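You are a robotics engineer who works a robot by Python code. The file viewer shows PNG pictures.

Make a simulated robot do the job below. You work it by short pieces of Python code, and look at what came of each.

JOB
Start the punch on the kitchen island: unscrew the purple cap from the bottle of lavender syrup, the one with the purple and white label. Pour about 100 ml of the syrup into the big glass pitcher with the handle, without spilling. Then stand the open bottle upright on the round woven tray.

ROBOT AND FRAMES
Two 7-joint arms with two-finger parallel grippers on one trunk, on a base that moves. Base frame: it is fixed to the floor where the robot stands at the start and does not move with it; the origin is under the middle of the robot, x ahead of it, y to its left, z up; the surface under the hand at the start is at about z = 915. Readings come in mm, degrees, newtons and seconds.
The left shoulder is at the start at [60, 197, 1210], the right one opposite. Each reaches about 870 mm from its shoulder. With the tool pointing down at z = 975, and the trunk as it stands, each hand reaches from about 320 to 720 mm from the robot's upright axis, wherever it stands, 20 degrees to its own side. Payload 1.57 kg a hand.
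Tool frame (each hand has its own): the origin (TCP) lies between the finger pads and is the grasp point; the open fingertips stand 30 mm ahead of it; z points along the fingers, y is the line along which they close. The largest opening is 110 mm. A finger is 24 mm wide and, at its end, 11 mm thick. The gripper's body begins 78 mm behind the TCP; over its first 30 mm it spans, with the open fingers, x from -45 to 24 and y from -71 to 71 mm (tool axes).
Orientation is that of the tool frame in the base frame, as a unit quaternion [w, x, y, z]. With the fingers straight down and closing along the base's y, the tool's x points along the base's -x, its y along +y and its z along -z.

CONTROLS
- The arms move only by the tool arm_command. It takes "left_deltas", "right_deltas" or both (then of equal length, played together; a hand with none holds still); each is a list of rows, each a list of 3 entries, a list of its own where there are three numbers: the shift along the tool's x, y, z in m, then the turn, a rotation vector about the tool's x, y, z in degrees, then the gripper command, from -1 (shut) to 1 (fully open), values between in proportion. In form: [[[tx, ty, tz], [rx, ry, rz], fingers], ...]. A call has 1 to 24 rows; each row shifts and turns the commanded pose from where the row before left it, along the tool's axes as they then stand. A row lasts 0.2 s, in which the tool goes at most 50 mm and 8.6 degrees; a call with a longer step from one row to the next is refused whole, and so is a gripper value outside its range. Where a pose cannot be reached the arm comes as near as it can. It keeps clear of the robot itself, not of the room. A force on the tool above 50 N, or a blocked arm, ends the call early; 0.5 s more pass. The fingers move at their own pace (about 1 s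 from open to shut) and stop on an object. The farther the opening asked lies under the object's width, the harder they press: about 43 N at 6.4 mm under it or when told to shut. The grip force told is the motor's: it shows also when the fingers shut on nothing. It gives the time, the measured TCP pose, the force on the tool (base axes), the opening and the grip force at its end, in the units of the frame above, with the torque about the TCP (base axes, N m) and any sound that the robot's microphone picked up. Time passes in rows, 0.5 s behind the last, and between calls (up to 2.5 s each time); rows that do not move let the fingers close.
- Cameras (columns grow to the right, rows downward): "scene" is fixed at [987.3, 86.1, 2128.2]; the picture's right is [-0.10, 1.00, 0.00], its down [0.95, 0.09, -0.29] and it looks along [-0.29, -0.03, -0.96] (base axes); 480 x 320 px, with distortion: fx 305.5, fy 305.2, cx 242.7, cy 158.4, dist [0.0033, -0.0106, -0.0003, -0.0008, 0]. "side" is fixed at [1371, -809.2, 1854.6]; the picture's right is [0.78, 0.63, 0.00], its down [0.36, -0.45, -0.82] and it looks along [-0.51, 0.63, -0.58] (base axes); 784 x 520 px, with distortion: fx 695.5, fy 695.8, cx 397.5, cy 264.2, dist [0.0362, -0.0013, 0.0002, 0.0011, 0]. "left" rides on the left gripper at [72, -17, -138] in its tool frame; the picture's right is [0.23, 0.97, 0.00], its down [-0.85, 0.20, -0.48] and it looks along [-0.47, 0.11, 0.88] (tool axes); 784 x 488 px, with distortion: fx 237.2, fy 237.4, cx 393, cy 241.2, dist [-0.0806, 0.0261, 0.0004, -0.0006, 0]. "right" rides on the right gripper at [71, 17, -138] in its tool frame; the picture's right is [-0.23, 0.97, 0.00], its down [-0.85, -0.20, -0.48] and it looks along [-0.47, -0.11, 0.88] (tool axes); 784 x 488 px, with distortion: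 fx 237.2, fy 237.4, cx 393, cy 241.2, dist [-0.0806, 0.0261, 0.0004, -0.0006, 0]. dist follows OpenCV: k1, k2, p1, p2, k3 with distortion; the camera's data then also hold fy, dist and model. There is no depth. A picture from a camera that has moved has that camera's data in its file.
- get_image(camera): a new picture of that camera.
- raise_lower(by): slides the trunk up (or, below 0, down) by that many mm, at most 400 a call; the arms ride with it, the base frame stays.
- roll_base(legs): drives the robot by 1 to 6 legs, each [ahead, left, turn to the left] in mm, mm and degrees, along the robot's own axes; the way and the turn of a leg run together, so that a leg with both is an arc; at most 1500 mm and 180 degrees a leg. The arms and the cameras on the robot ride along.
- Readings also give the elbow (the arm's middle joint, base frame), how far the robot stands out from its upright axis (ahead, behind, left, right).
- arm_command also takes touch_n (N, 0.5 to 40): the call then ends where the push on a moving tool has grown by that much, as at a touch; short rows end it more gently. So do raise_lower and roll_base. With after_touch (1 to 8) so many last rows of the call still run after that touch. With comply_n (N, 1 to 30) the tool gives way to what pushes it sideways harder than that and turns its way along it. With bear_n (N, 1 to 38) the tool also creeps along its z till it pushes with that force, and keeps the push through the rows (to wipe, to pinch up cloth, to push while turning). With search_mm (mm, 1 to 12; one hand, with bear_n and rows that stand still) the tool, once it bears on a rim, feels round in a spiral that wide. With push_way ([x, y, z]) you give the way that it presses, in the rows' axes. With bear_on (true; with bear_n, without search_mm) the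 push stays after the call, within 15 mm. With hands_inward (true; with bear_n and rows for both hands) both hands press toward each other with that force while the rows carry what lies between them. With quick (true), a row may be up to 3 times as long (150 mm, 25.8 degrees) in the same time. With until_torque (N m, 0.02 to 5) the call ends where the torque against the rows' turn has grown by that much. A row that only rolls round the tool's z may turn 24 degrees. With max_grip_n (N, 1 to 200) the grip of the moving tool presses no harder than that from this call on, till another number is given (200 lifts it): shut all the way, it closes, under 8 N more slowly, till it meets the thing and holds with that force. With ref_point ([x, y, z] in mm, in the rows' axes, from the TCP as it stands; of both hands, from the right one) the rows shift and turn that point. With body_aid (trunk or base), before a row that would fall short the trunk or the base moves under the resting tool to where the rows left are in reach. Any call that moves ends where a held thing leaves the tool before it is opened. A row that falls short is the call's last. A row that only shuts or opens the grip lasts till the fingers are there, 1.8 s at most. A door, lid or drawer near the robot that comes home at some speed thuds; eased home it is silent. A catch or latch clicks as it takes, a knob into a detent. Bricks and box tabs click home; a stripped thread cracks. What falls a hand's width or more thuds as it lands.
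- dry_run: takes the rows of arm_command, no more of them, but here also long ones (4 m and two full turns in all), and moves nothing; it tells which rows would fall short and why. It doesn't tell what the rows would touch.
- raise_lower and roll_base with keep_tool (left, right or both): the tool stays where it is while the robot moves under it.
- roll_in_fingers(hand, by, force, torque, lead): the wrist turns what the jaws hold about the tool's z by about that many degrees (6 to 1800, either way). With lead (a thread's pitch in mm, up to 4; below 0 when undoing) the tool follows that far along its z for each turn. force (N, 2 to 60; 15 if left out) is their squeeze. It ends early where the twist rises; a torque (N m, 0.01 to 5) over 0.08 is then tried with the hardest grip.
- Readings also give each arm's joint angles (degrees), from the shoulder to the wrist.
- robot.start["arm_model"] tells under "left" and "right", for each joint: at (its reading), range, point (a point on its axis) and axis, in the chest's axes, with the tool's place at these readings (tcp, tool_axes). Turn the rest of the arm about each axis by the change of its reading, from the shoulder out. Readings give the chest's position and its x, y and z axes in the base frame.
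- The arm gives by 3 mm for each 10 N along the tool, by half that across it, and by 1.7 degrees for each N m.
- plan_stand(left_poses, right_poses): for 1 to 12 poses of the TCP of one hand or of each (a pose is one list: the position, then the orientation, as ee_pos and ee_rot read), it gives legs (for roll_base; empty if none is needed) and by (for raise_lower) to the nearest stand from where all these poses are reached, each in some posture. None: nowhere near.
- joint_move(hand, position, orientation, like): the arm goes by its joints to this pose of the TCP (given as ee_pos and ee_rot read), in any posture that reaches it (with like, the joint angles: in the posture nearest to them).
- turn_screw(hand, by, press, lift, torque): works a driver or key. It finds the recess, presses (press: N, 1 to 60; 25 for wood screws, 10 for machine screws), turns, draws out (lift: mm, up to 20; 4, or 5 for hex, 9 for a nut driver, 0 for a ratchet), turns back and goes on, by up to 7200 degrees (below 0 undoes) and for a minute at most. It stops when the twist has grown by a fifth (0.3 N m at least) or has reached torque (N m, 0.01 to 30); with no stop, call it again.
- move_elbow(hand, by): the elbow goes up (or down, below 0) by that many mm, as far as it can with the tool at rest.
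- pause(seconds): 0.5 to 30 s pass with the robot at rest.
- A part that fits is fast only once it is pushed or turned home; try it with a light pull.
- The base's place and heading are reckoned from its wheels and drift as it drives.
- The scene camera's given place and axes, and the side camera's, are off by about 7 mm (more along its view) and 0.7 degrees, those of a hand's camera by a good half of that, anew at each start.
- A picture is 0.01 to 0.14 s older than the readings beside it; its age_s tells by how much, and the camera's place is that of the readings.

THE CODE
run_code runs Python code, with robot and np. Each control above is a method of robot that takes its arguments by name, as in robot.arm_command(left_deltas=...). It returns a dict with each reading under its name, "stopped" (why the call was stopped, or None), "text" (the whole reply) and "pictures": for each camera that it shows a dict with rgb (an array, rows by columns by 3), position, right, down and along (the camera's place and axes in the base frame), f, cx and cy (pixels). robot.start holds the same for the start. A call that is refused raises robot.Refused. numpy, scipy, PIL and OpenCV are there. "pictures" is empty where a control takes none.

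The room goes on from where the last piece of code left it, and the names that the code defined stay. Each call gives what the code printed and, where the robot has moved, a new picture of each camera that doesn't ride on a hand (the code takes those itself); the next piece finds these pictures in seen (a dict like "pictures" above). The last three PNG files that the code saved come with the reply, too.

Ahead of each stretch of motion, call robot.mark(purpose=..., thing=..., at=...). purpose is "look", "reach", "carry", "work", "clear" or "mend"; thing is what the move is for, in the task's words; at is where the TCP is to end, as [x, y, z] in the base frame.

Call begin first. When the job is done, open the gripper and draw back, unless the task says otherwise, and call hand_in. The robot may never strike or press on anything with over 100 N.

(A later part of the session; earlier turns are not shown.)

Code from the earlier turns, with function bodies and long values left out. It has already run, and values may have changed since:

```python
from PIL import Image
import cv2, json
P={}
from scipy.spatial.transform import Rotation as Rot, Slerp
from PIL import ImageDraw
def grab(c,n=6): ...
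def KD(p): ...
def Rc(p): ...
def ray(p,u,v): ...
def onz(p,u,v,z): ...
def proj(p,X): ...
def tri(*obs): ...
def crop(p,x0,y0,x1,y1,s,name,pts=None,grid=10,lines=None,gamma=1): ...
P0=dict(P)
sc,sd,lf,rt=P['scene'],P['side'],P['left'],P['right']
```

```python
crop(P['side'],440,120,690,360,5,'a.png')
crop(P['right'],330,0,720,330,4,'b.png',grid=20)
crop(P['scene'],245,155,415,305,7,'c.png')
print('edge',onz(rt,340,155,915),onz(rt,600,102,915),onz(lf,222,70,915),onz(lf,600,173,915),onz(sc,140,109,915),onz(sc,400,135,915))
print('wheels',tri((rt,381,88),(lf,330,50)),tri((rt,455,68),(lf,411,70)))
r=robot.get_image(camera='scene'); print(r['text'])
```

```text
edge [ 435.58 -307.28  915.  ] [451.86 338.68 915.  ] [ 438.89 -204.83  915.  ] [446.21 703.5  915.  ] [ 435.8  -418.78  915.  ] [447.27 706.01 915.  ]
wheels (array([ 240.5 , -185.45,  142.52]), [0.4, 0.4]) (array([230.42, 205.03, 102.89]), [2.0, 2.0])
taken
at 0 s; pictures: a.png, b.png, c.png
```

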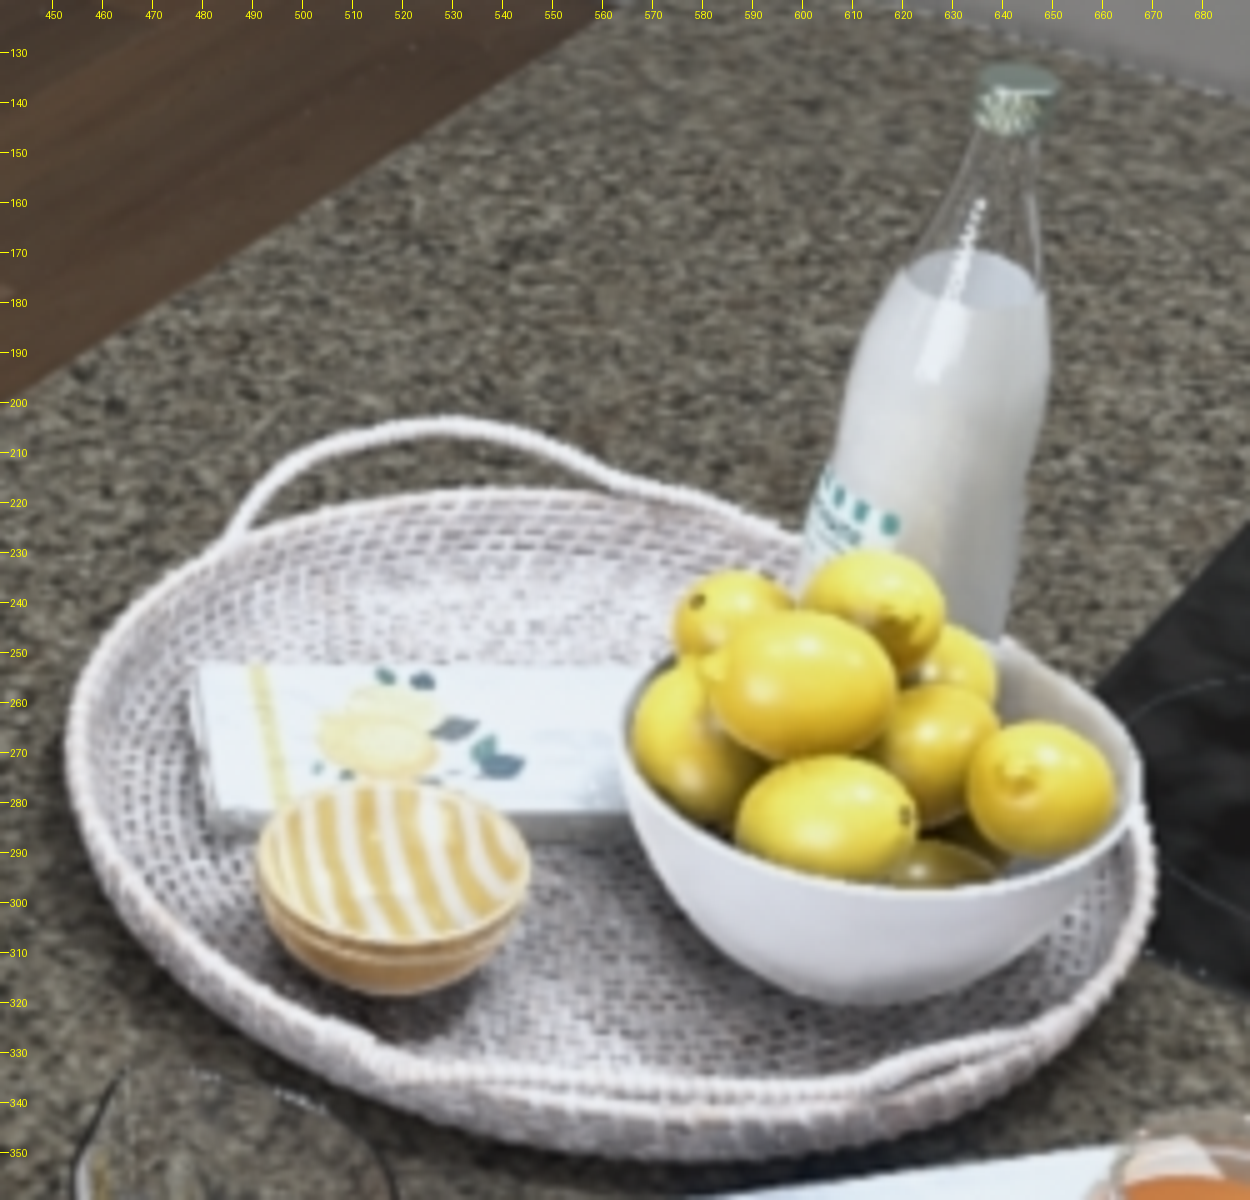

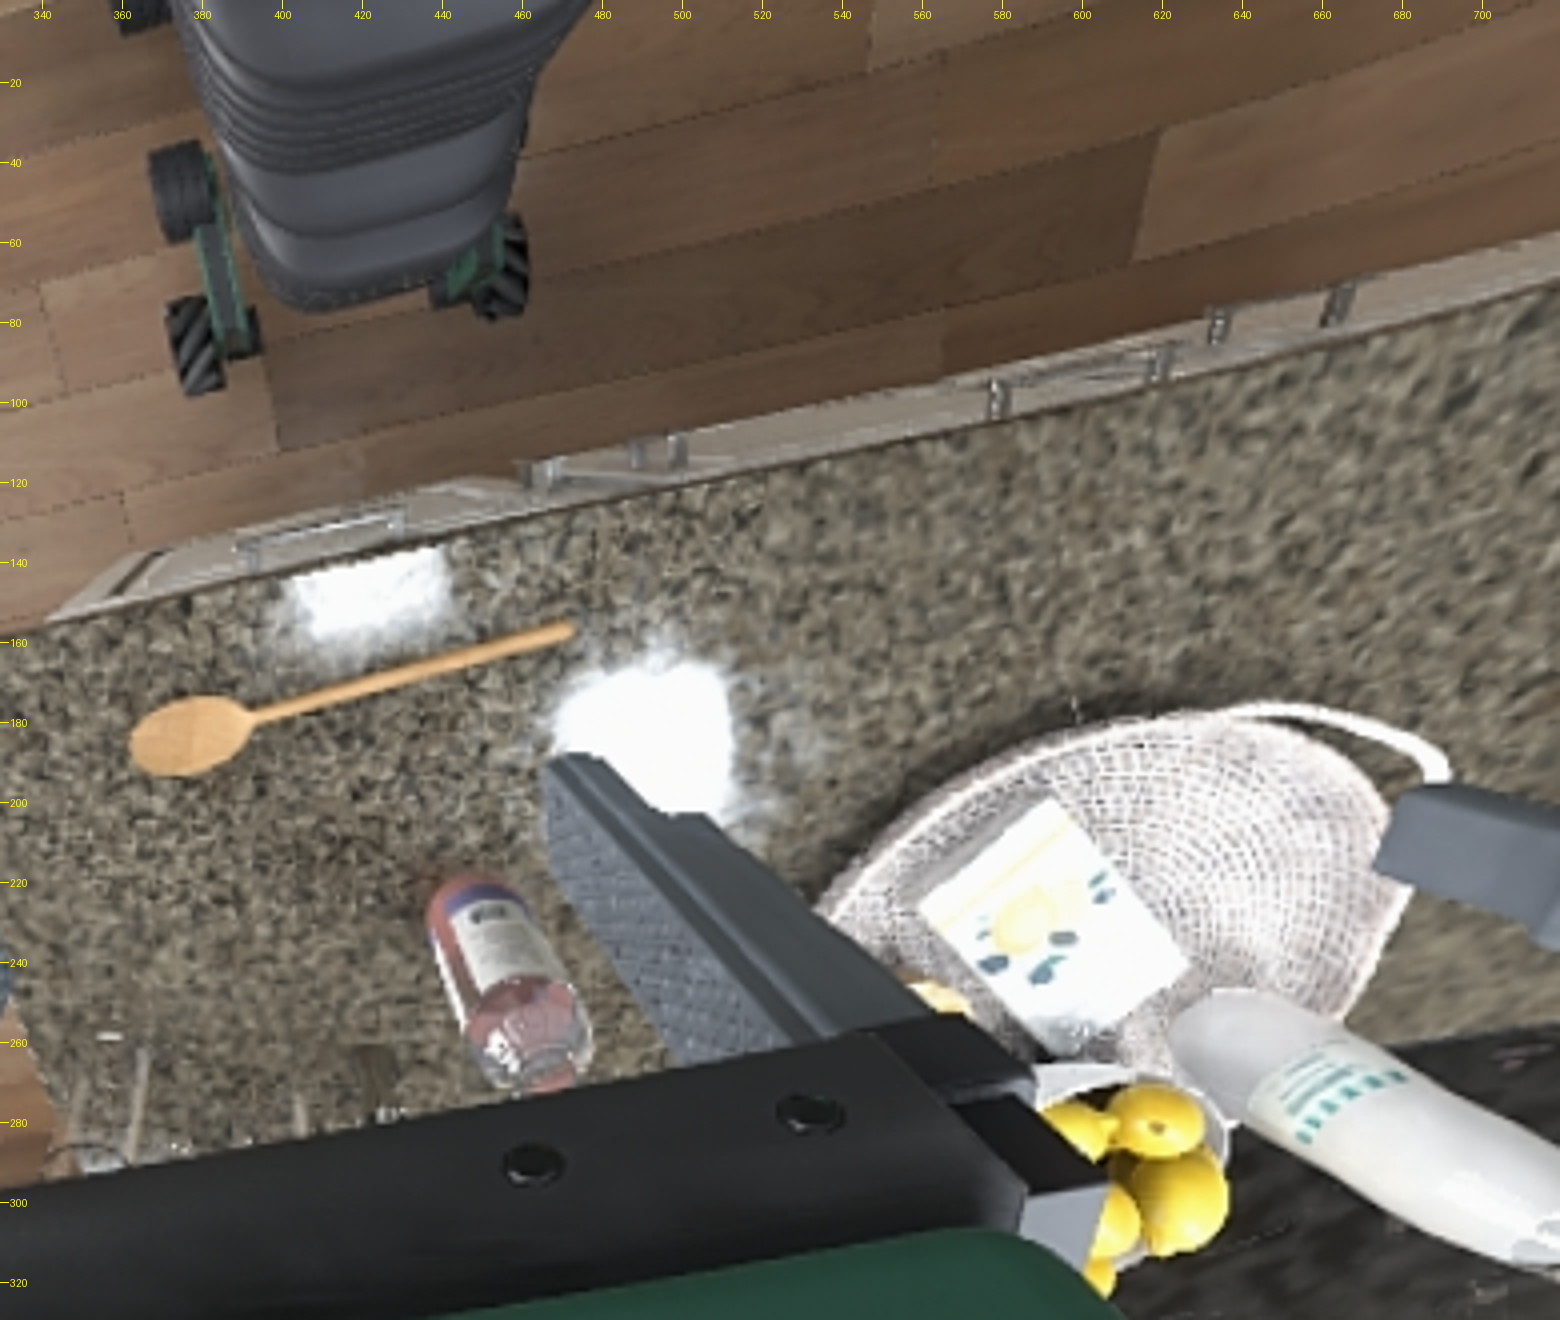

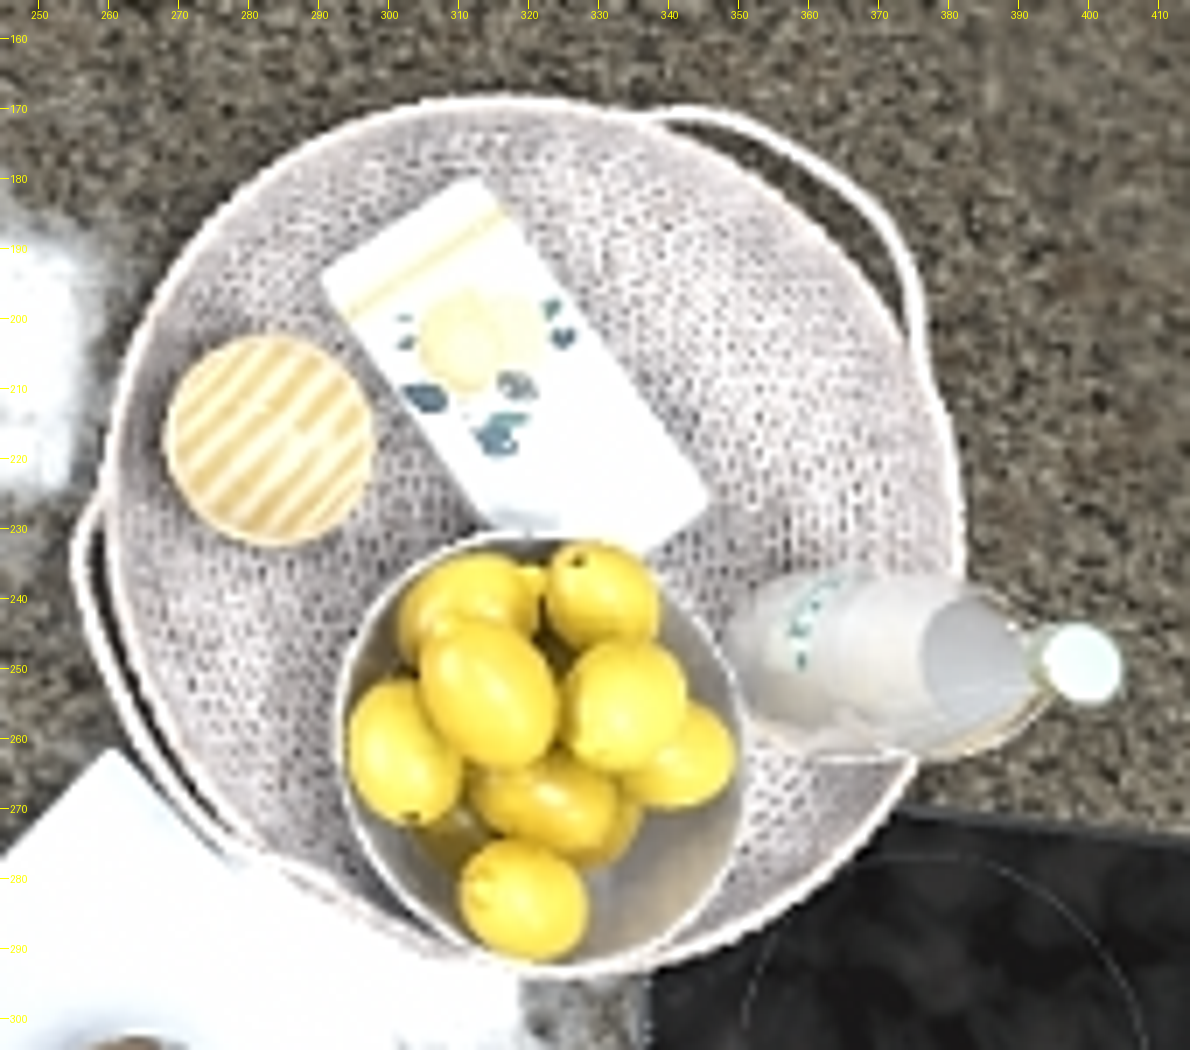

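```python
from scipy.optimize import least_squares, brentq
def ortho(p,x0,x1,y0,y1,z,res):
    xs=np.arange(x0,x1,res); ys=np.arange(y0,y1,res)
    X,Y=np.meshgrid(xs,ys,indexing='ij')
    uv=proj(p,np.c_[X.ravel(),Y.ravel(),np.full(X.size,z)]).reshape(len(xs),len(ys),2).astype(np.float32)
    return cv2.remap(p['rgb'],uv[...,0],uv[...,1],cv2.INTER_CUBIC)
def plane_matches(cams,ref='side',x0=440,x1=1200,y0=-420,y1=900,z=915,thr=.6):
    res=2.;O={}
    for c,p in cams.items():
        g=cv2.cvtColor(ortho(p,x0,x1,y0,y1,z,res),cv2.COLOR_RGB2GRAY).astype(np.float32)
        O[c]=(cv2.GaussianBlur(g,(0,0),1.2)-cv2.GaussianBlur(g,(0,0),6),g)
    tr=[];h=18;m=12
    for i in range(h+m,O[ref][0].shape[0]-h-m,25):
        for j in range(h+m,O[ref][0].shape[1]-h-m,25):
            T=O[ref][0][i-h:i+h+1,j-h:j+h+1]
            if T.std()<1 or O[ref][1][i-h:i+h+1,j-h:j+h+1].max()>190: continue
            X=np.array([x0+i*res,y0+j*res,z]); t={ref:proj(cams[ref],X)[0]}
            for c in cams:
                if c==ref: continue
                S=O[c][0][i-h-m:i+h+m+1,j-h-m:j+h+m+1]
                R=cv2.matchTemplate(S,T,cv2.TM_CCOEFF_NORMED); a,b=np.unravel_index(R.argmax(),R.shape)
                if R[a,b]>thr and 0<a<2*m and 0<b<2*m:
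                    da=.5*(R[a-1,b]-R[a+1,b])/(R[a-1,b]-2*R[a,b]+R[a+1,b]); db=.5*(R[a,b-1]-R[a,b+1])/(R[a,b-1]-2*R[a,b]+R[a,b+1])
                    t[c]=proj(cams[c],X+[(a+da-m)*res,(b+db-m)*res,0])[0]
            if len(t)>1: tr.append((X,t))
    return tr
tr=plane_matches(P0)
print(len(tr),{c:sum(c in t for X,t in tr) for c in P0})
free=[{'scene':(203.2,152.7),'side':(369.2,233.3),'left':(212,262.5)},
      {'scene':(399,249.3),'side':(643,135.8)},
      {'scene':(105,250),'side':(424,453),'left':(137.5,335)},
      {'scene':(325,202.7),'side':(524,255.8),'right':(605.5,223.5)},
      {'scene':(305.3,211.3),'right':(577.7,240.5)},
      {'scene':(327,234.5),'side':(579,239.8),'right':(618.8,281.2)}]
def adj(p,d):
    q=dict(p); R=Rot.from_rotvec(np.radians(d[3:6])).as_matrix()
    q['position']=p['position']+d[:3]
    for k in['right','down','along']: q[k]=R@p[k]
    return q
names=list(P0)
def resid(v):
    C={c:adj(P0[c],v[6*i:6*i+6]) for i,c in enumerate(names)}; z=v[24]; r=[]
    for i,c in enumerate(names):
        s=1 if i<2 else .55
        r+=list(v[6*i:6*i+3]/(5*s))+list(v[6*i+3:6*i+6]/(.45*s))
    r.append((z-915)/3)
    for X,t in tr:
        Q=np.array([onz(C[c],*t[c],z) for c in t]); r+=list(((Q-Q.mean(0))[:,:2]/.6).ravel())
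    for t in free:
        X,_=tri(*[(C[c],*t[c]) for c in t])
        for c in t: r+=list((proj(C[c],X)[0]-t[c])/.5)
    return np.array(r)
v0=np.zeros(25);v0[24]=915
s=least_squares(resid,v0,loss='soft_l1',f_scale=2)
print(s.x[:24].reshape(4,6),s.x[24],np.std(s.fun[25:]))
ADJ={c:s.x[6*i:6*i+6] for i,c in enumerate(names)}
C={c:adj(P0[c],ADJ[c]) for c in names}
for t in free: print(tri(*[(C[c],*t[c]) for c in t]))
```

```text
87 {'scene': 81, 'side': 87, 'left': 56, 'right': 42}
[[-3.86  2.   -9.11  0.16 -0.55  0.4 ]
 [-7.49  0.03 -6.02  0.14 -0.5  -0.24]
 [ 1.38 -4.3   0.95  0.04 -0.52  0.  ]
 [ 1.63  3.23  1.15 -0.33 -0.44  0.08]] 916.9152373035973 2.8449433946218443
(array([ 708.74,  -65.21, 1206.07]), [1.5, 2.2, 3.3])
(array([ 939.6 ,  518.15, 1242.61]), [0.1, 0.1])
(array([1030.49, -331.48, 1140.83]), [2.2, 0.6, 2.2])
(array([781.16, 386.4 , 948.33]), [0.3, 0.1, 0.2])
(array([822.14, 312.48, 947.73]), [0.3, 0.3])
(array([ 907.33,  369.14, 1053.86]), [0.3, 0.2, 0.2])
at 0 s; pictures: none, as the robot has not moved
```

```python
def spread(C,z):
    return np.array([np.abs(np.array([onz(C[c],*t[c],z) for c in t])-np.mean([onz(C[c],*t[c],z) for c in t],0)).max() for X,t in tr])
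sp=spread(C,s.x[24]); print(np.sort(sp))
tr=[t for t,e in zip(tr,sp) if e<2.5]
free[0].pop('left')
s=least_squares(resid,v0,loss='soft_l1',f_scale=3)
print(s.x[:24].reshape(4,6),s.x[24],np.std(s.fun[25:]))
ADJ={c:s.x[6*i:6*i+6] for i,c in enumerate(names)}
C={c:adj(P0[c],ADJ[c]) for c in names}
for t in free: print(tri(*[(C[c],*t[c]) for c in t]))
print(np.sort(spread(C,s.x[24])))
sc,sd,lf,rt=[C[c] for c in names]
print('base', onz(sd,371.3,358.5,915), onz(sc,212,174.3,915), onz(rt,448,229,915), onz(lf,285,199,915))
```

```text
[ 0.05  0.07  0.08  0.09  0.11  0.11  0.11  0.13  0.13  0.13  0.14  0.16  0.17  0.17  0.17  0.18  0.19  0.19  0.2   0.2   0.2   0.22  0.22  0.23
  0.24  0.24  0.25  0.25  0.26  0.26  0.26  0.27  0.27  0.28  0.29  0.3   0.31  0.32  0.32  0.33  0.33  0.34  0.35  0.35  0.36  0.36  0.36  0.36
  0.36  0.36  0.37  0.37  0.38  0.41  0.41  0.41  0.42  0.43  0.45  0.46  0.47  0.49  0.51  0.53  0.54  0.57  0.58  0.6   0.63  0.64  0.65  0.69
  0.71  0.74  0.87  1.01  1.08  1.12  1.3   1.54  5.51  7.06  7.48  9.11 13.02 13.64 13.87]
[[-0.47  3.88 -4.77  0.16 -0.44  0.42]
 [-2.43 -4.13 -3.32  0.13 -0.46 -0.21]
 [ 1.77 -3.1   2.23  0.1  -0.22  0.07]
 [-0.87  3.18  1.94 -0.32 -0.39  0.12]] 912.9452606357223 0.4413296327418023
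(array([ 708.88,  -62.72, 1203.64]), [0.6, 0.6])
(array([ 940.76,  522.95, 1241.16]), [0.2, 0.2])
(array([1032.28, -332.02, 1137.37]), [1.6, 0.2, 1.6])
(array([780.73, 390.54, 944.57]), [0.3, 0.1, 0.2])
(array([822.07, 316.11, 943.88]), [0.2, 0.2])
(array([ 907.95,  373.2 , 1050.78]), [0.2, 0.1, 0.1])
[0.05 0.06 0.07 0.08 0.08 0.09 0.1  0.1  0.11 0.11 0.11 0.12 0.13 0.13 0.13 0.14 0.14 0.14 0.14 0.15 0.15 0.16 0.16 0.16 0.17 0.17 0.18 0.18 0.18
 0.18 0.19 0.19 0.19 0.2  0.2  0.2  0.2  0.2  0.22 0.22 0.22 0.22 0.23 0.24 0.24 0.24 0.25 0.26 0.26 0.26 0.26 0.27 0.28 0.28 0.29 0.31 0.31 0.33
 0.33 0.34 0.34 0.34 0.35 0.37 0.39 0.42 0.44 0.45 0.53 0.62 0.64 0.65 0.66 0.74 0.92 1.05 1.16 1.27 1.27 1.85]
base [710.63 -64.58 915.  ] [708.4  -62.46 915.  ] [712.21 -63.82 915.  ] [703.49 -67.62 915.  ]
at 0 s; pictures: none, as the robot has not moved
```

```python
def gridimg(a,us,vs,name,s=1,step=20,pts=None):
    im=Image.fromarray(a); d=ImageDraw.Draw(im)
    du=us[1]-us[0]; dv=vs[1]-vs[0]
    for u in np.arange(np.ceil(us.min()/step)*step,us.max(),step):
        X=(u-us[0])/du; d.line([(X,0),(X,8)],fill=(255,255,0)); d.text((X-8,9),'%d'%u,fill=(255,255,0))
        for v in np.arange(np.ceil(vs.min()/step)*step,vs.max(),step):
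            Y=(v-vs[0])/dv; d.ellipse([X-1,Y-1,X+1,Y+1],fill=(255,0,0))
    for v in np.arange(np.ceil(vs.min()/step)*step,vs.max(),step):
        Y=(v-vs[0])/dv; d.text((2,Y-5),'%d'%v,fill=(255,255,0))
    im.save(name)
gridimg(ortho(sc,620,1000,280,680,920,.4),np.arange(280,680,.4),np.arange(620,1000,.4),'a.png')
gridimg(ortho(rt,620,1000,280,680,920,.4),np.arange(280,680,.4),np.arange(620,1000,.4),'b.png')
def fitcircle(obs,x0):
    def f(v): return [np.linalg.norm(onz(p,u,w,v[2])[:2]-v[:2])-v[3] for p,L in obs for u,w in L]
    r=least_squares(f,x0); return r.x,np.std(r.fun)
print('pitcher rim',fitcircle([(sd,[(454.3,355),(456,364),(464,373),(480,380),(492,381),(505,378.7),(515,371),(518.7,361),(516,352),(509,344)]),(sc,[(166,233),(161.3,242),(161.5,248),(164,254),(172,259),(177,259.5),(184,257.5),(190,251),(192.3,243)])],[985,-120,1125,50]))
print('tray rim',fitcircle([(sd,[(455,268),(461,248),(478,232),(500,223),(530,218.5),(550,218),(590,224),(462,293),(480,312),(497,322),(669,293),(664,310),(655,321)]),(sc,[(316,169.3),(300,171.3),(285,178),(270,192),(262,210),(260.7,230),(263,245),(353,179),(368,194),(379,217),(381.3,233),(372,267),(355,284),(340,290.5)])],[880,380,965,230]))
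print('handle',tri((sc,365,180),(sd,524,204.5),(rt,675,184)))
for nm,a,b in [('g1',(123.5,173.5),(274,409.3)),('g2',(119,204.5),(331,442.5)),('g3',(149,199.5),(362,393.3)),('jig',(178,196),(385.5,380))]: print(nm,tri((sc,*a),(sd,*b)))
def circ(c,r,n=60,ax=None):
    t=np.linspace(0,2*np.pi,n)
    if ax is None: e1,e2=np.array([1.,0,0]),np.array([0,1.,0])
    else:
        e1=np.cross(ax,[.3,.5,.8]);e1/=np.linalg.norm(e1);e2=np.cross(ax,e1)
    return np.array(c)+r*(np.outer(np.cos(t),e1)+np.outer(np.sin(t),e2))
B=np.array([709,-63,913.])
prof=[(0,34),(22,36.5),(141,36.5),(160,36.5),(180,31),(200,18),(270,13),(275,16),(291,16)]
crop(sd,330,220,410,380,8,'c.png',lines=[proj(sd,circ(B+[0,0,h],r)) for h,r in prof])
print('chest front',tri((sc,245,50),(sd,222,203)))
```

```text
pitcher rim (array([ 989.91, -117.15, 1120.83,   49.01]), np.float64(0.4602148479616323))
tray rim (array([875.28, 375.93, 949.2 , 228.34]), np.float64(1.7660423973880237))
handle (array([685.66, 533.61, 972.63]), [3.7, 8.4, 8.5])
g1 (array([ 772.3 , -358.35, 1061.57]), [0.4, 0.4])
g2 (array([ 882.4 , -350.16, 1061.31]), [0.6, 0.6])
g3 (array([ 854.19, -250.16, 1062.01]), [0.8, 0.8])
jig (array([ 825.86, -163.15, 1006.69]), [2.0, 2.0])
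chest front (array([ 192.09,   17.61, 1032.33]), [0.6, 0.6])
at 0 s; pictures: a.png, b.png, c.png
```

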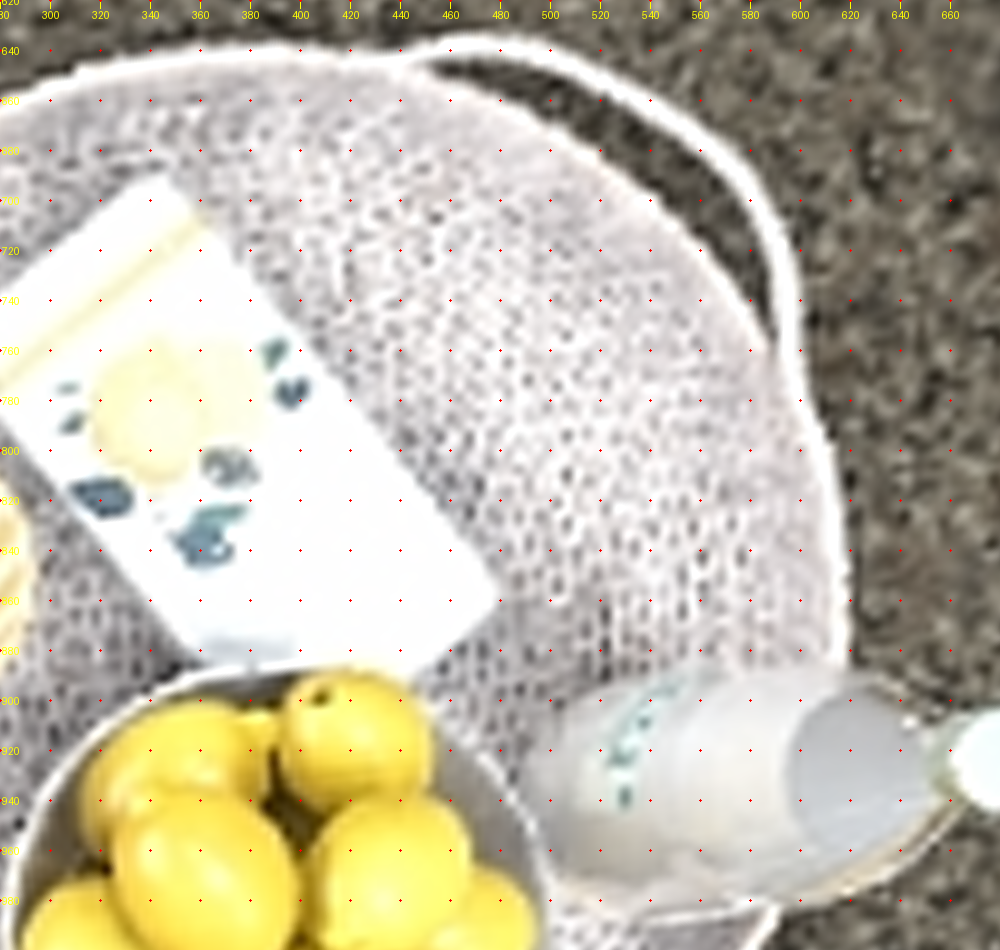

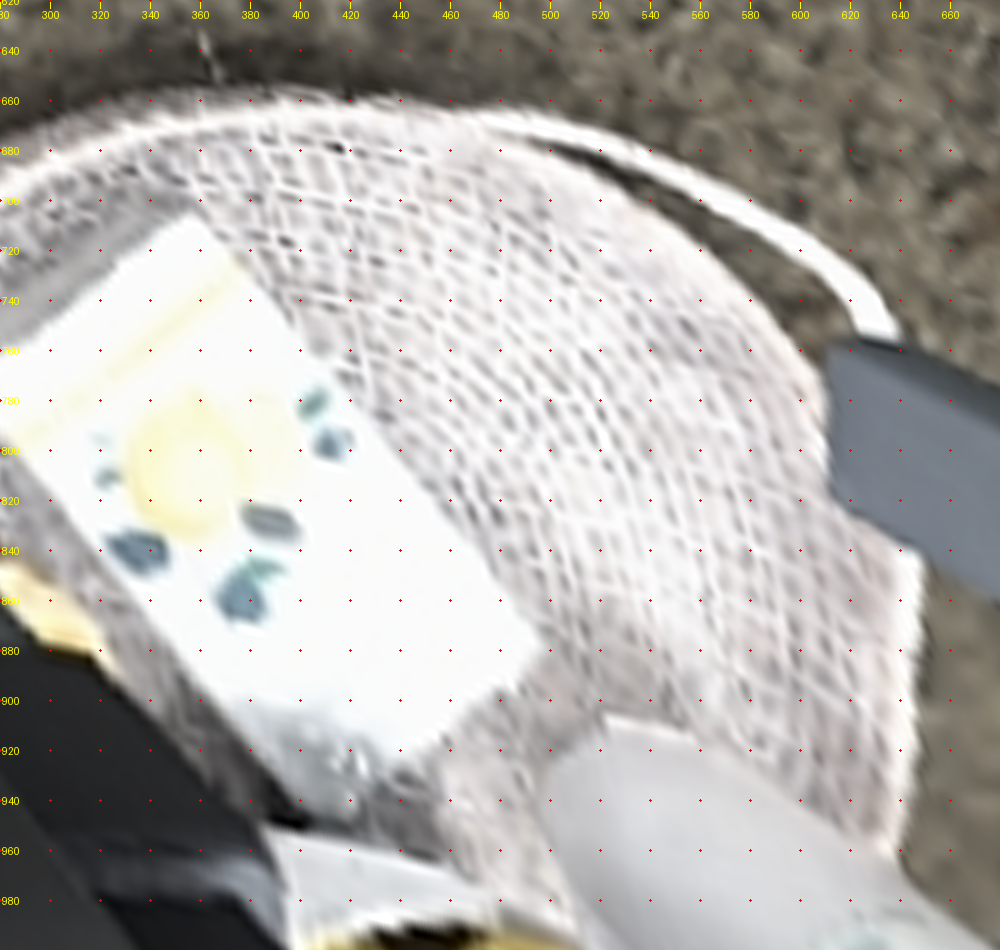

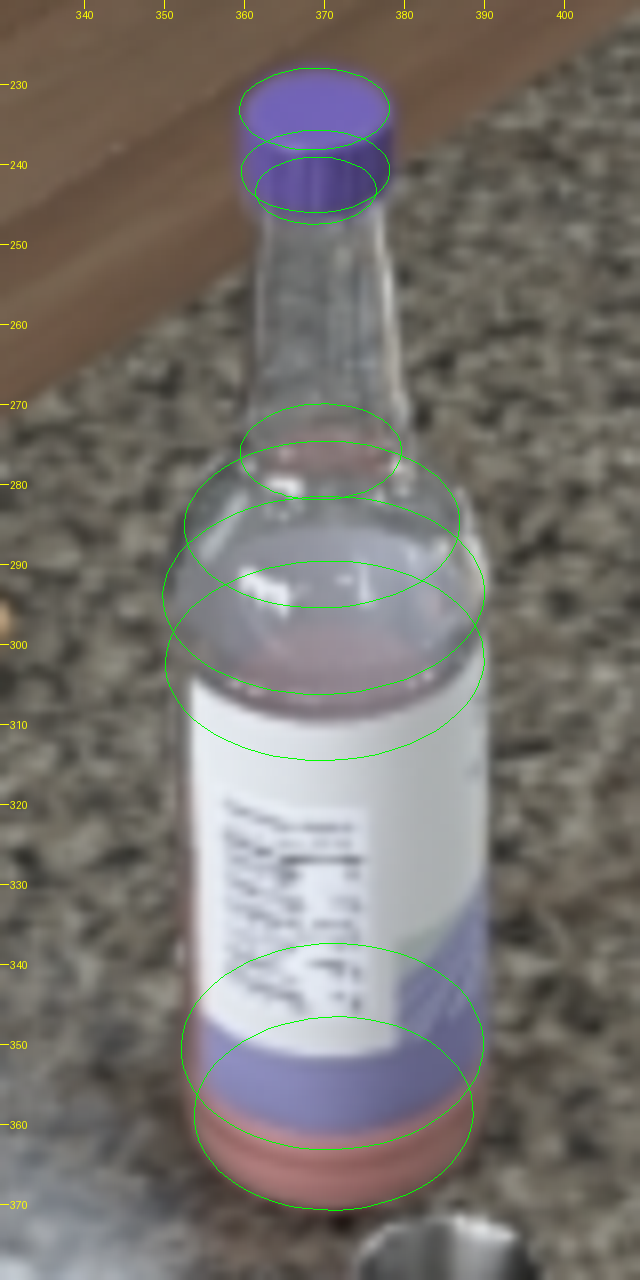

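```python
AM=robot.start['arm_model']
def q2R(q): return Rot.from_quat([q[1],q[2],q[3],q[0]]).as_matrix()
def R2q(R): q=Rot.from_matrix(R).as_quat(); return [q[3],q[0],q[1],q[2]]
def rv(v): return Rot.from_rotvec(np.radians(v)).as_matrix()
def Rz(a): return rv([0,0,a])
def fk(h,q):
    m=AM[h]; R=np.eye(3); t=np.zeros(3); pts=[]
    for i in range(7):
        a=np.array(m['axis'][i]); p=np.array(m['point'][i]); pts.append(R@p+t)
        Ri=rv(a/np.linalg.norm(a)*(q[i]-m['at'][i])); t=t+R@(p-Ri@p); R=R@Ri
    return R@np.array(m['tcp'])+t, R@np.array(m['tool_axes']).T, np.array(pts)
def ik(h,p,R,chest,q0):
    lo,hi=np.array(AM[h]['range']).T
    def f(q):
        a,b,_=fk(h,q); return np.r_[a+chest-p,3*np.degrees(Rot.from_matrix(b@R.T).as_rotvec()),.01*(q-q0)]
    r=least_squares(f,np.clip(q0,lo+1,hi-1),bounds=(lo,hi)); return r.x,np.linalg.norm(r.fun[:6]),fk(h,r.x)[2][[3,5]]+chest
DOWN=np.diag([-1.,1,-1]); PITCH=20
def Rside(head,p=PITCH): return Rz(head)@rv([0,-(90-p),0])@DOWN
HG=112
def Rpour(head,tilt): return Rz(head)@rv([tilt,0,0])@Rside(0)
chest=np.array([108,-170,1209.4])
q=np.array(AM['left']['at'])
b_t=Rside(0).T@[0,0,1]
seq=[('pre',[600,-34,1066],Rside(-15)),('grasp',[709,-63,1025],Rside(-15)),('hold',[615,-140,1040],Rside(-35)),('mid',[800,20,1090],Rside(-5))]
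for t in (45,65,80,90):
    R=Rpour(10,t); seq.append(('pour%d'%t,np.array([988,-108,1155+(50 if t<50 else 0)])-R@b_t*177,R))
seq.append(('tray',[789,484,1035],Rside(20)))
for n,p,R in seq:
    q,e,pts=ik('left',np.array(p),R,chest,q); print(n,np.round(p),q.round(),round(e,1),pts.round().tolist())
q=np.array(AM['right']['at'])
for n,p,R in [('cap',[615,-140,1235],DOWN),('up',[615,-140,1285],DOWN),('down',[600,-270,945],DOWN)]:
    q,e,pts=ik('right',np.array(p),R,chest,q); print(n,np.round(p),q.round(),round(e,1),pts.round().tolist())
print(tri((rt,379,98),(lf,332,63)), 'handles',tri((rt,429,127.5),(lf,316,89.5)),tri((rt,389,136.5),(lf,265,77)))
print('edge',onz(rt,340,155,913),onz(rt,600,102,913))
```

```text
pre [ 600  -34 1066] [ 59.  55.  57. 147. -10. -56. -47.] 19.7 [[328.0, 239.0, 1372.0], [401.0, 37.0, 1147.0]]
grasp [ 709  -63 1025] [ 43.  65.  53. 127.  -4. -55. -50.] 0.0 [[398.0, 205.0, 1321.0], [488.0, -4.0, 1108.0]]
hold [ 615 -140 1040] [ 47.  63.  56. 140. -17. -49. -51.] 0.0 [[382.0, 217.0, 1333.0], [428.0, -9.0, 1123.0]]
mid [ 800   20 1090] [ 44.  57.  54. 111.   8. -41. -50.] 0.0 [[380.0, 195.0, 1363.0], [573.0, 40.0, 1173.0]]
pour45 [ 966.   15. 1080.] [   6.   82.   48.   44.   39.  -50. -121.] 0.0 [[477.0, 33.0, 1231.0], [752.0, -82.0, 1139.0]]
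pour65 [ 960.   50. 1080.] [   6.   82.   41.   46.   35.  -54. -130.] 0.0 [[477.0, 38.0, 1230.0], [748.0, -64.0, 1115.0]]
pour80 [ 958.   64. 1124.] [   6.   77.   37.   50.   35.  -57. -141.] 0.0 [[475.0, 41.0, 1254.0], [747.0, -57.0, 1139.0]]
pour90 [ 957.   66. 1155.] [   6.   74.   34.   51.   35.  -58. -148.] 0.0 [[472.0, 39.0, 1268.0], [747.0, -55.0, 1155.0]]
tray [ 789  484 1035] [  74.   93.   76.   63.   42.  -11. -125.] 0.0 [[285.0, 315.0, 1187.0], [574.0, 406.0, 1118.0]]
cap [ 615 -140 1235] [-11.  34.  28.  61. -15.  89.  36.] 0.0 [[357.0, -313.0, 1451.0], [615.0, -140.0, 1478.0]]
up [ 615 -140 1285] [-14.  36.  28.  48. -16.  99.  35.] 0.0 [[362.0, -302.0, 1444.0], [615.0, -140.0, 1528.0]]
down [ 600 -270  945] [  4.  44.  21. 102. -24.  38.  31.] 0.0 [[406.0, -370.0, 1410.0], [600.0, -270.0, 1188.0]]
(array([ 277.35, -219.43,  -52.33]), [2.5, 2.5]) handles (array([437.55, -56.02, 757.14]), [1.9, 1.9]) (array([ 435.21, -180.43,  785.11]), [0.4, 0.4])
edge [ 439.86 -308.76  913.  ] [454.48 339.88 913.  ]
at 0 s; pictures: none, as the robot has not moved
```

```python
S=dict(robot.start)
def upd(r,show=True):
    S.update({k:v for k,v in r.items() if k!='pictures'})
    if show: print(r['text'])
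    return r
robot.mark(purpose='reach',thing='bottle of lavender syrup',at=[625,11,1357])
r=upd(robot.roll_base(legs=[[105,-170,0]]))
```

```text
clock: 2.2
left_ee_pos: [622.3, 7.4, 1357.8]
left_ee_rot: [-0.001, 0.001, 1.0, 0.002]
left_contact_force: [0.0, 0.6, -0.4]
left_wrist_torque: [-0.03, -0.03, 0.01]
left_width: 110.0
left_grip_force: 0.0
left_joint angles: [-1.4, 27.4, 1.6, 43.7, -0.8, 108.9, 2.6]
left_elbow: [337.0, 19.9, 1470.1]
right_ee_pos: [548.9, -342.7, 1407.0]
right_ee_rot: [-0.001, 0.003, 1.0, 0.0]
right_contact_force: [1.0, -0.9, -0.7]
right_wrist_torque: [0.01, 0.0, 0.0]
right_width: 110.3
right_grip_force: 0.1
right_joint angles: [14.8, 15.5, 28.3, 53.7, -7.9, 112.3, 9.6]
right_elbow: [279.5, -381.4, 1501.9]
trunk travel left (down, up): [-705.0, 285.0]
robot x, y, heading: [99.7, -171.0, -0.0]
stands out: [564.0, 317.0, 297.0, 296.0]
chest position: [104.8, -170.9, 1208.4]
chest axes: [[1.0, -0.0039, -0.002], [0.0039, 1.0, 0.0011], [0.002, -0.0011, 1.0]]
at 2 s; pictures: scene, side
```

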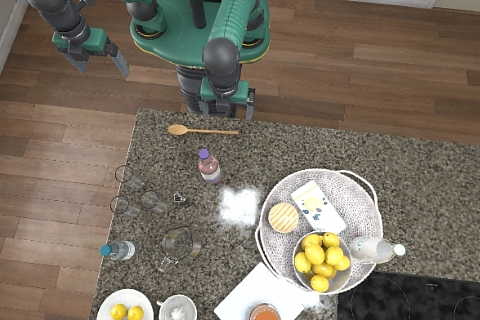

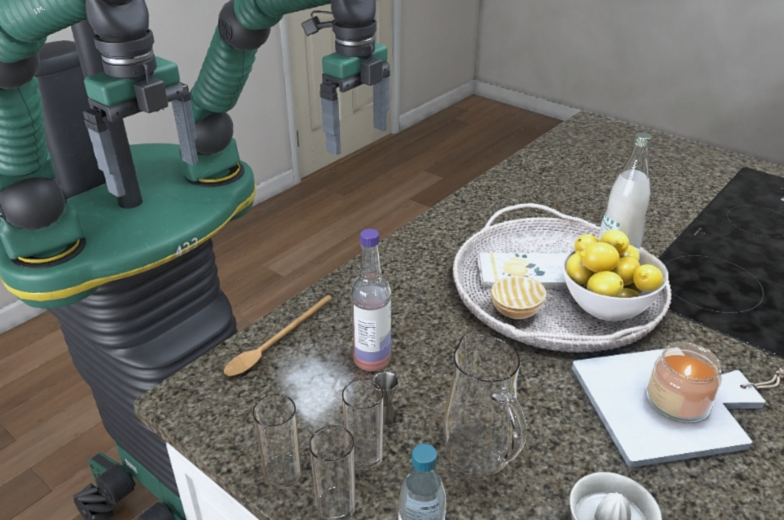

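```python
P1={c:grab(c) for c in names}
def adjhand(p,c):
    # correction is fixed in the camera's own frame
    M=Rc(p).T@Rc(P0[c]); d=ADJ[c]; return adj(p,np.r_[M@d[:3],M@d[3:]])
def cam(c,n=4): return adjhand(grab(c,n),c)
C1={c:adjhand(P1[c],c) for c in names}
prof=[(0,34),(26,36.5),(123,33),(152,36.5),(275,16),(291,16)]
for c,nm in(('left','a.png'),('right','b.png')):
    p=C1[c]; uv=proj(p,[B,B+[0,0,291]]); lo=(uv.min(0)-45).astype(int).clip(0); hi=(uv.max(0)+45).astype(int)
    crop(p,lo[0],lo[1],min(hi[0],784),min(hi[1],488),6,nm,pts=np.vstack([proj(p,circ(B+[0,0,h],r,25)) for h,r in prof]))
def pose(h): return np.array(S[h+'_ee_pos'],float),q2R(S[h+'_ee_rot'])
from scipy.interpolate import CubicSpline, PchipInterpolator
from scipy.spatial.transform import RotationSpline
def ease(n,a=.25):
    t=(np.arange(n)+.5)/n; v=np.minimum(1,np.minimum(t,1-t)/a); v=np.sin(v*np.pi/2); return np.cumsum(v)/v.sum()
def path(wps,n,a=.3):
    ps=np.array([w[0] for w in wps],float); Rs=Rot.from_matrix([w[1] for w in wps])
    d=np.hypot(np.linalg.norm(np.diff(ps,axis=0),axis=1),4*np.degrees((Rs[1:]*Rs[:-1].inv()).magnitude()))+1e-6
    u=np.r_[0,np.cumsum(d)]/d.sum(); s=ease(n,a).clip(0,u[-1])
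    pp=PchipInterpolator(u,ps)(s); RR=(RotationSpline(u,Rs) if len(wps)>2 else Slerp(u,Rs))(s).as_matrix()
    return list(zip(pp,RR))
def torows(start,poses,g):
    p,R=start; rows=[]; g=np.broadcast_to(g,len(poses))
    for (a,b),gi in zip(poses,g):
        rows.append([(R.T@(a-p)/1000).tolist(),np.degrees(Rot.from_matrix(R.T@b).as_rotvec()).tolist(),float(gi)]); p,R=a,b
    return rows
def mx(rows): return max(np.linalg.norm(r[0]) for r in rows)*1000,max(np.linalg.norm(r[1]) for r in rows)
Rg=Rside(-28); G=B+[0,0,HG]; pre=G-90*Rg[:,2]
st=pose('left')
mid=(np.array([612,-8,1170.]),Slerp([0,1],Rot.from_matrix([st[1],Rg]))(.62).as_matrix())
rowsL=torows(st,path([st,mid,(pre,Rg)],15),1)
print(pre,mx(rowsL)); print(robot.dry_run(left_deltas=rowsL)['text'])
```

```text
[ 634.33  -23.3  1055.78] (np.float64(26.06340064258461), np.float64(6.392690236800464))
every row is in reach
at 2 s; pictures: scene, side, a.png, b.png
```

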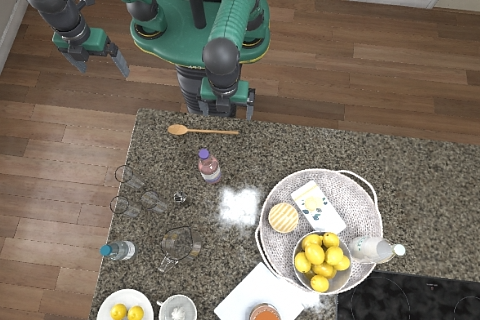

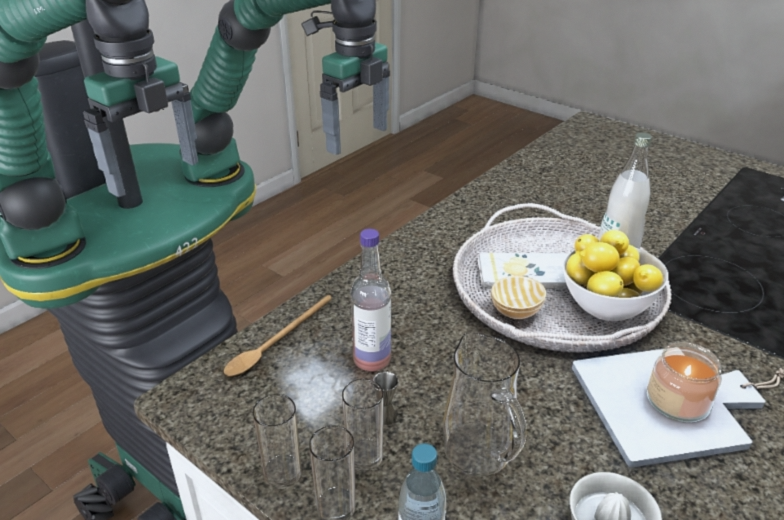

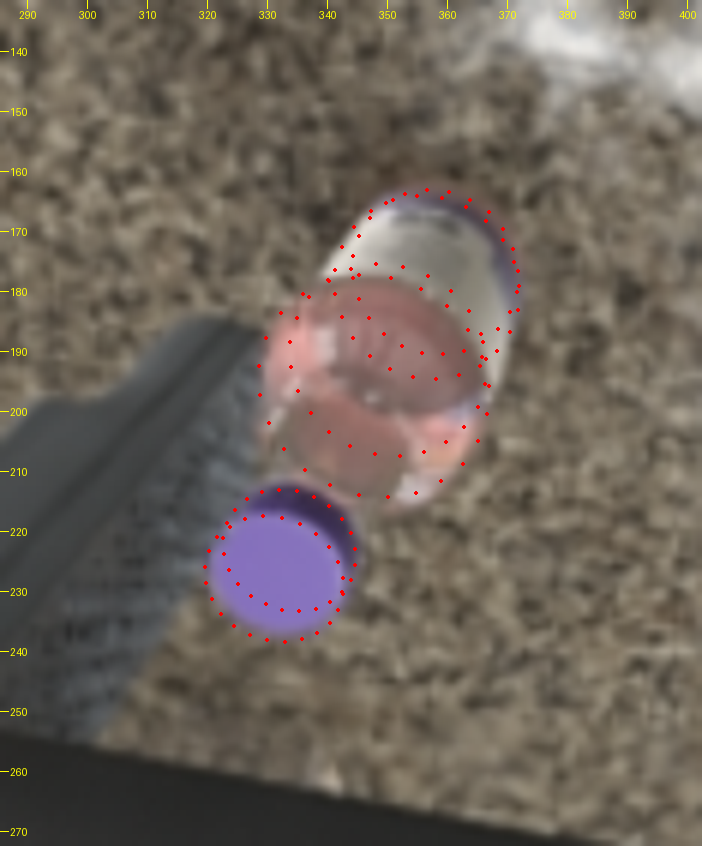

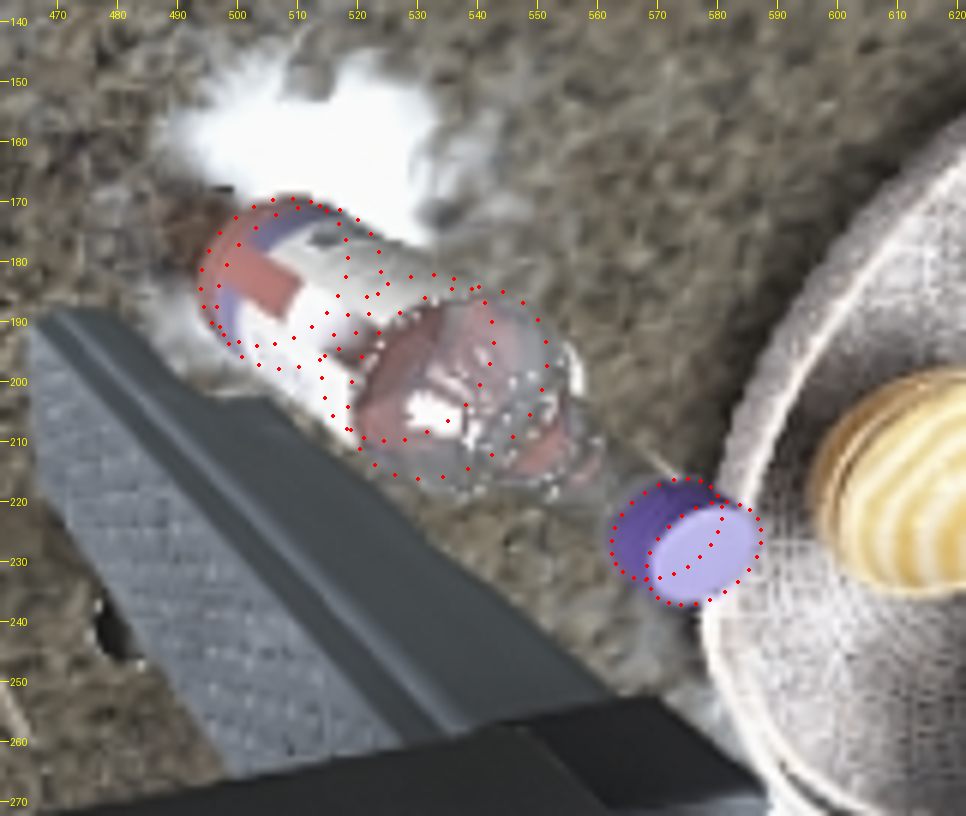

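```python
robot.mark(purpose='reach',thing='bottle of lavender syrup',at=G.tolist())
r=upd(robot.arm_command(left_deltas=rowsL))
print(r['stopped'],list(r['pictures']))
r=upd(robot.pause(seconds=1.5)); print({k:v for k,v in r.items() if 'force' in k or 'torque' in k})
p=cam('left'); Ppre=p
crop(p,200,0,600,330,3,'a.png',grid=20,pts=np.vstack([proj(p,circ(B+[0,0,h],r_,40)) for h,r_ in prof[:4]]))
```

```text
clock: 6.4
left_ee_pos: [633.1, -25.9, 1056.4]
left_ee_rot: [0.556, 0.197, 0.795, -0.141]
left_contact_force: [-0.6, 0.4, -0.4]
left_wrist_torque: [0.01, -0.01, 0.02]
left_width: 110.0
left_grip_force: 0.0
left_joint angles: [6.2, 34.6, -6.0, 139.7, 138.5, 67.8, -172.9]
left_elbow: [368.7, 50.7, 1444.8]
right_ee_pos: [548.9, -340.5, 1406.2]
right_ee_rot: [-0.001, 0.003, 1.0, -0.001]
right_contact_force: [0.1, -0.2, -0.4]
right_wrist_torque: [-0.02, -0.01, -0.03]
right_width: 110.3
right_grip_force: 0.1
right_joint angles: [14.7, 15.6, 28.3, 53.6, -7.9, 112.4, 9.7]
right_elbow: [273.9, -380.4, 1499.9]
left joints allow a turn about the tool's z of: [20.0, -360.0]
trunk travel left (down, up): [-705.0, 285.0]
robot x, y, heading: [99.6, -170.5, -0.0]
stands out: [589.0, 317.0, 311.0, 295.0]
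chest position: [104.6, -169.6, 1209.0]
chest axes: [[1.0, -0.0038, -0.002], [0.0038, 1.0, -0.0002], [0.002, 0.0001, 1.0]]
None []
clock: 7.9
left_ee_pos: [633.3, -25.8, 1056.5]
left_ee_rot: [0.556, 0.198, 0.794, -0.142]
left_contact_force: [0.1, -0.5, -0.4]
left_mean force: [0.11, 0.01, -0.14]
left_wrist_torque: [-0.03, 0.0, 0.0]
left_width: 110.0
left_grip_force: 0.0
left_joint angles: [6.2, 34.6, -6.0, 139.7, 138.5, 67.8, -172.9]
left_elbow: [368.7, 50.7, 1444.8]
right_ee_pos: [549.0, -340.4, 1406.2]
right_ee_rot: [-0.001, 0.003, 1.0, -0.001]
right_contact_force: [0.0, -0.9, 0.8]
right_mean force: [0.07, 0.05, 0.04]
right_wrist_torque: [-0.02, 0.02, 0.0]
right_width: 110.3
right_grip_force: 0.1
right_joint angles: [14.7, 15.6, 28.3, 53.6, -7.9, 112.3, 9.7]
right_elbow: [273.9, -380.4, 1499.9]
trunk travel left (down, up): [-705.0, 285.0]
robot x, y, heading: [99.6, -170.5, -0.0]
stands out: [589.0, 317.0, 311.0, 295.0]
chest position: [104.7, -169.6, 1209.0]
chest axes: [[1.0, -0.0038, -0.0021], [0.0038, 1.0, -0.0002], [0.0021, 0.0002, 1.0]]
{'left_contact_force': [0.1, -0.5, -0.4], 'left_mean force': [0.11, 0.01, -0.14], 'left_wrist_torque': [-0.03, 0.0, 0.0], 'left_grip_force': 0.0, 'right_contact_force': [0.0, -0.9, 0.8], 'right_mean force': [0.07, 0.05, 0.04], 'right_wrist_torque': [-0.02, 0.02, 0.0], 'right_grip_force': 0.1}
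at 8 s; pictures: scene, side, a.png
```

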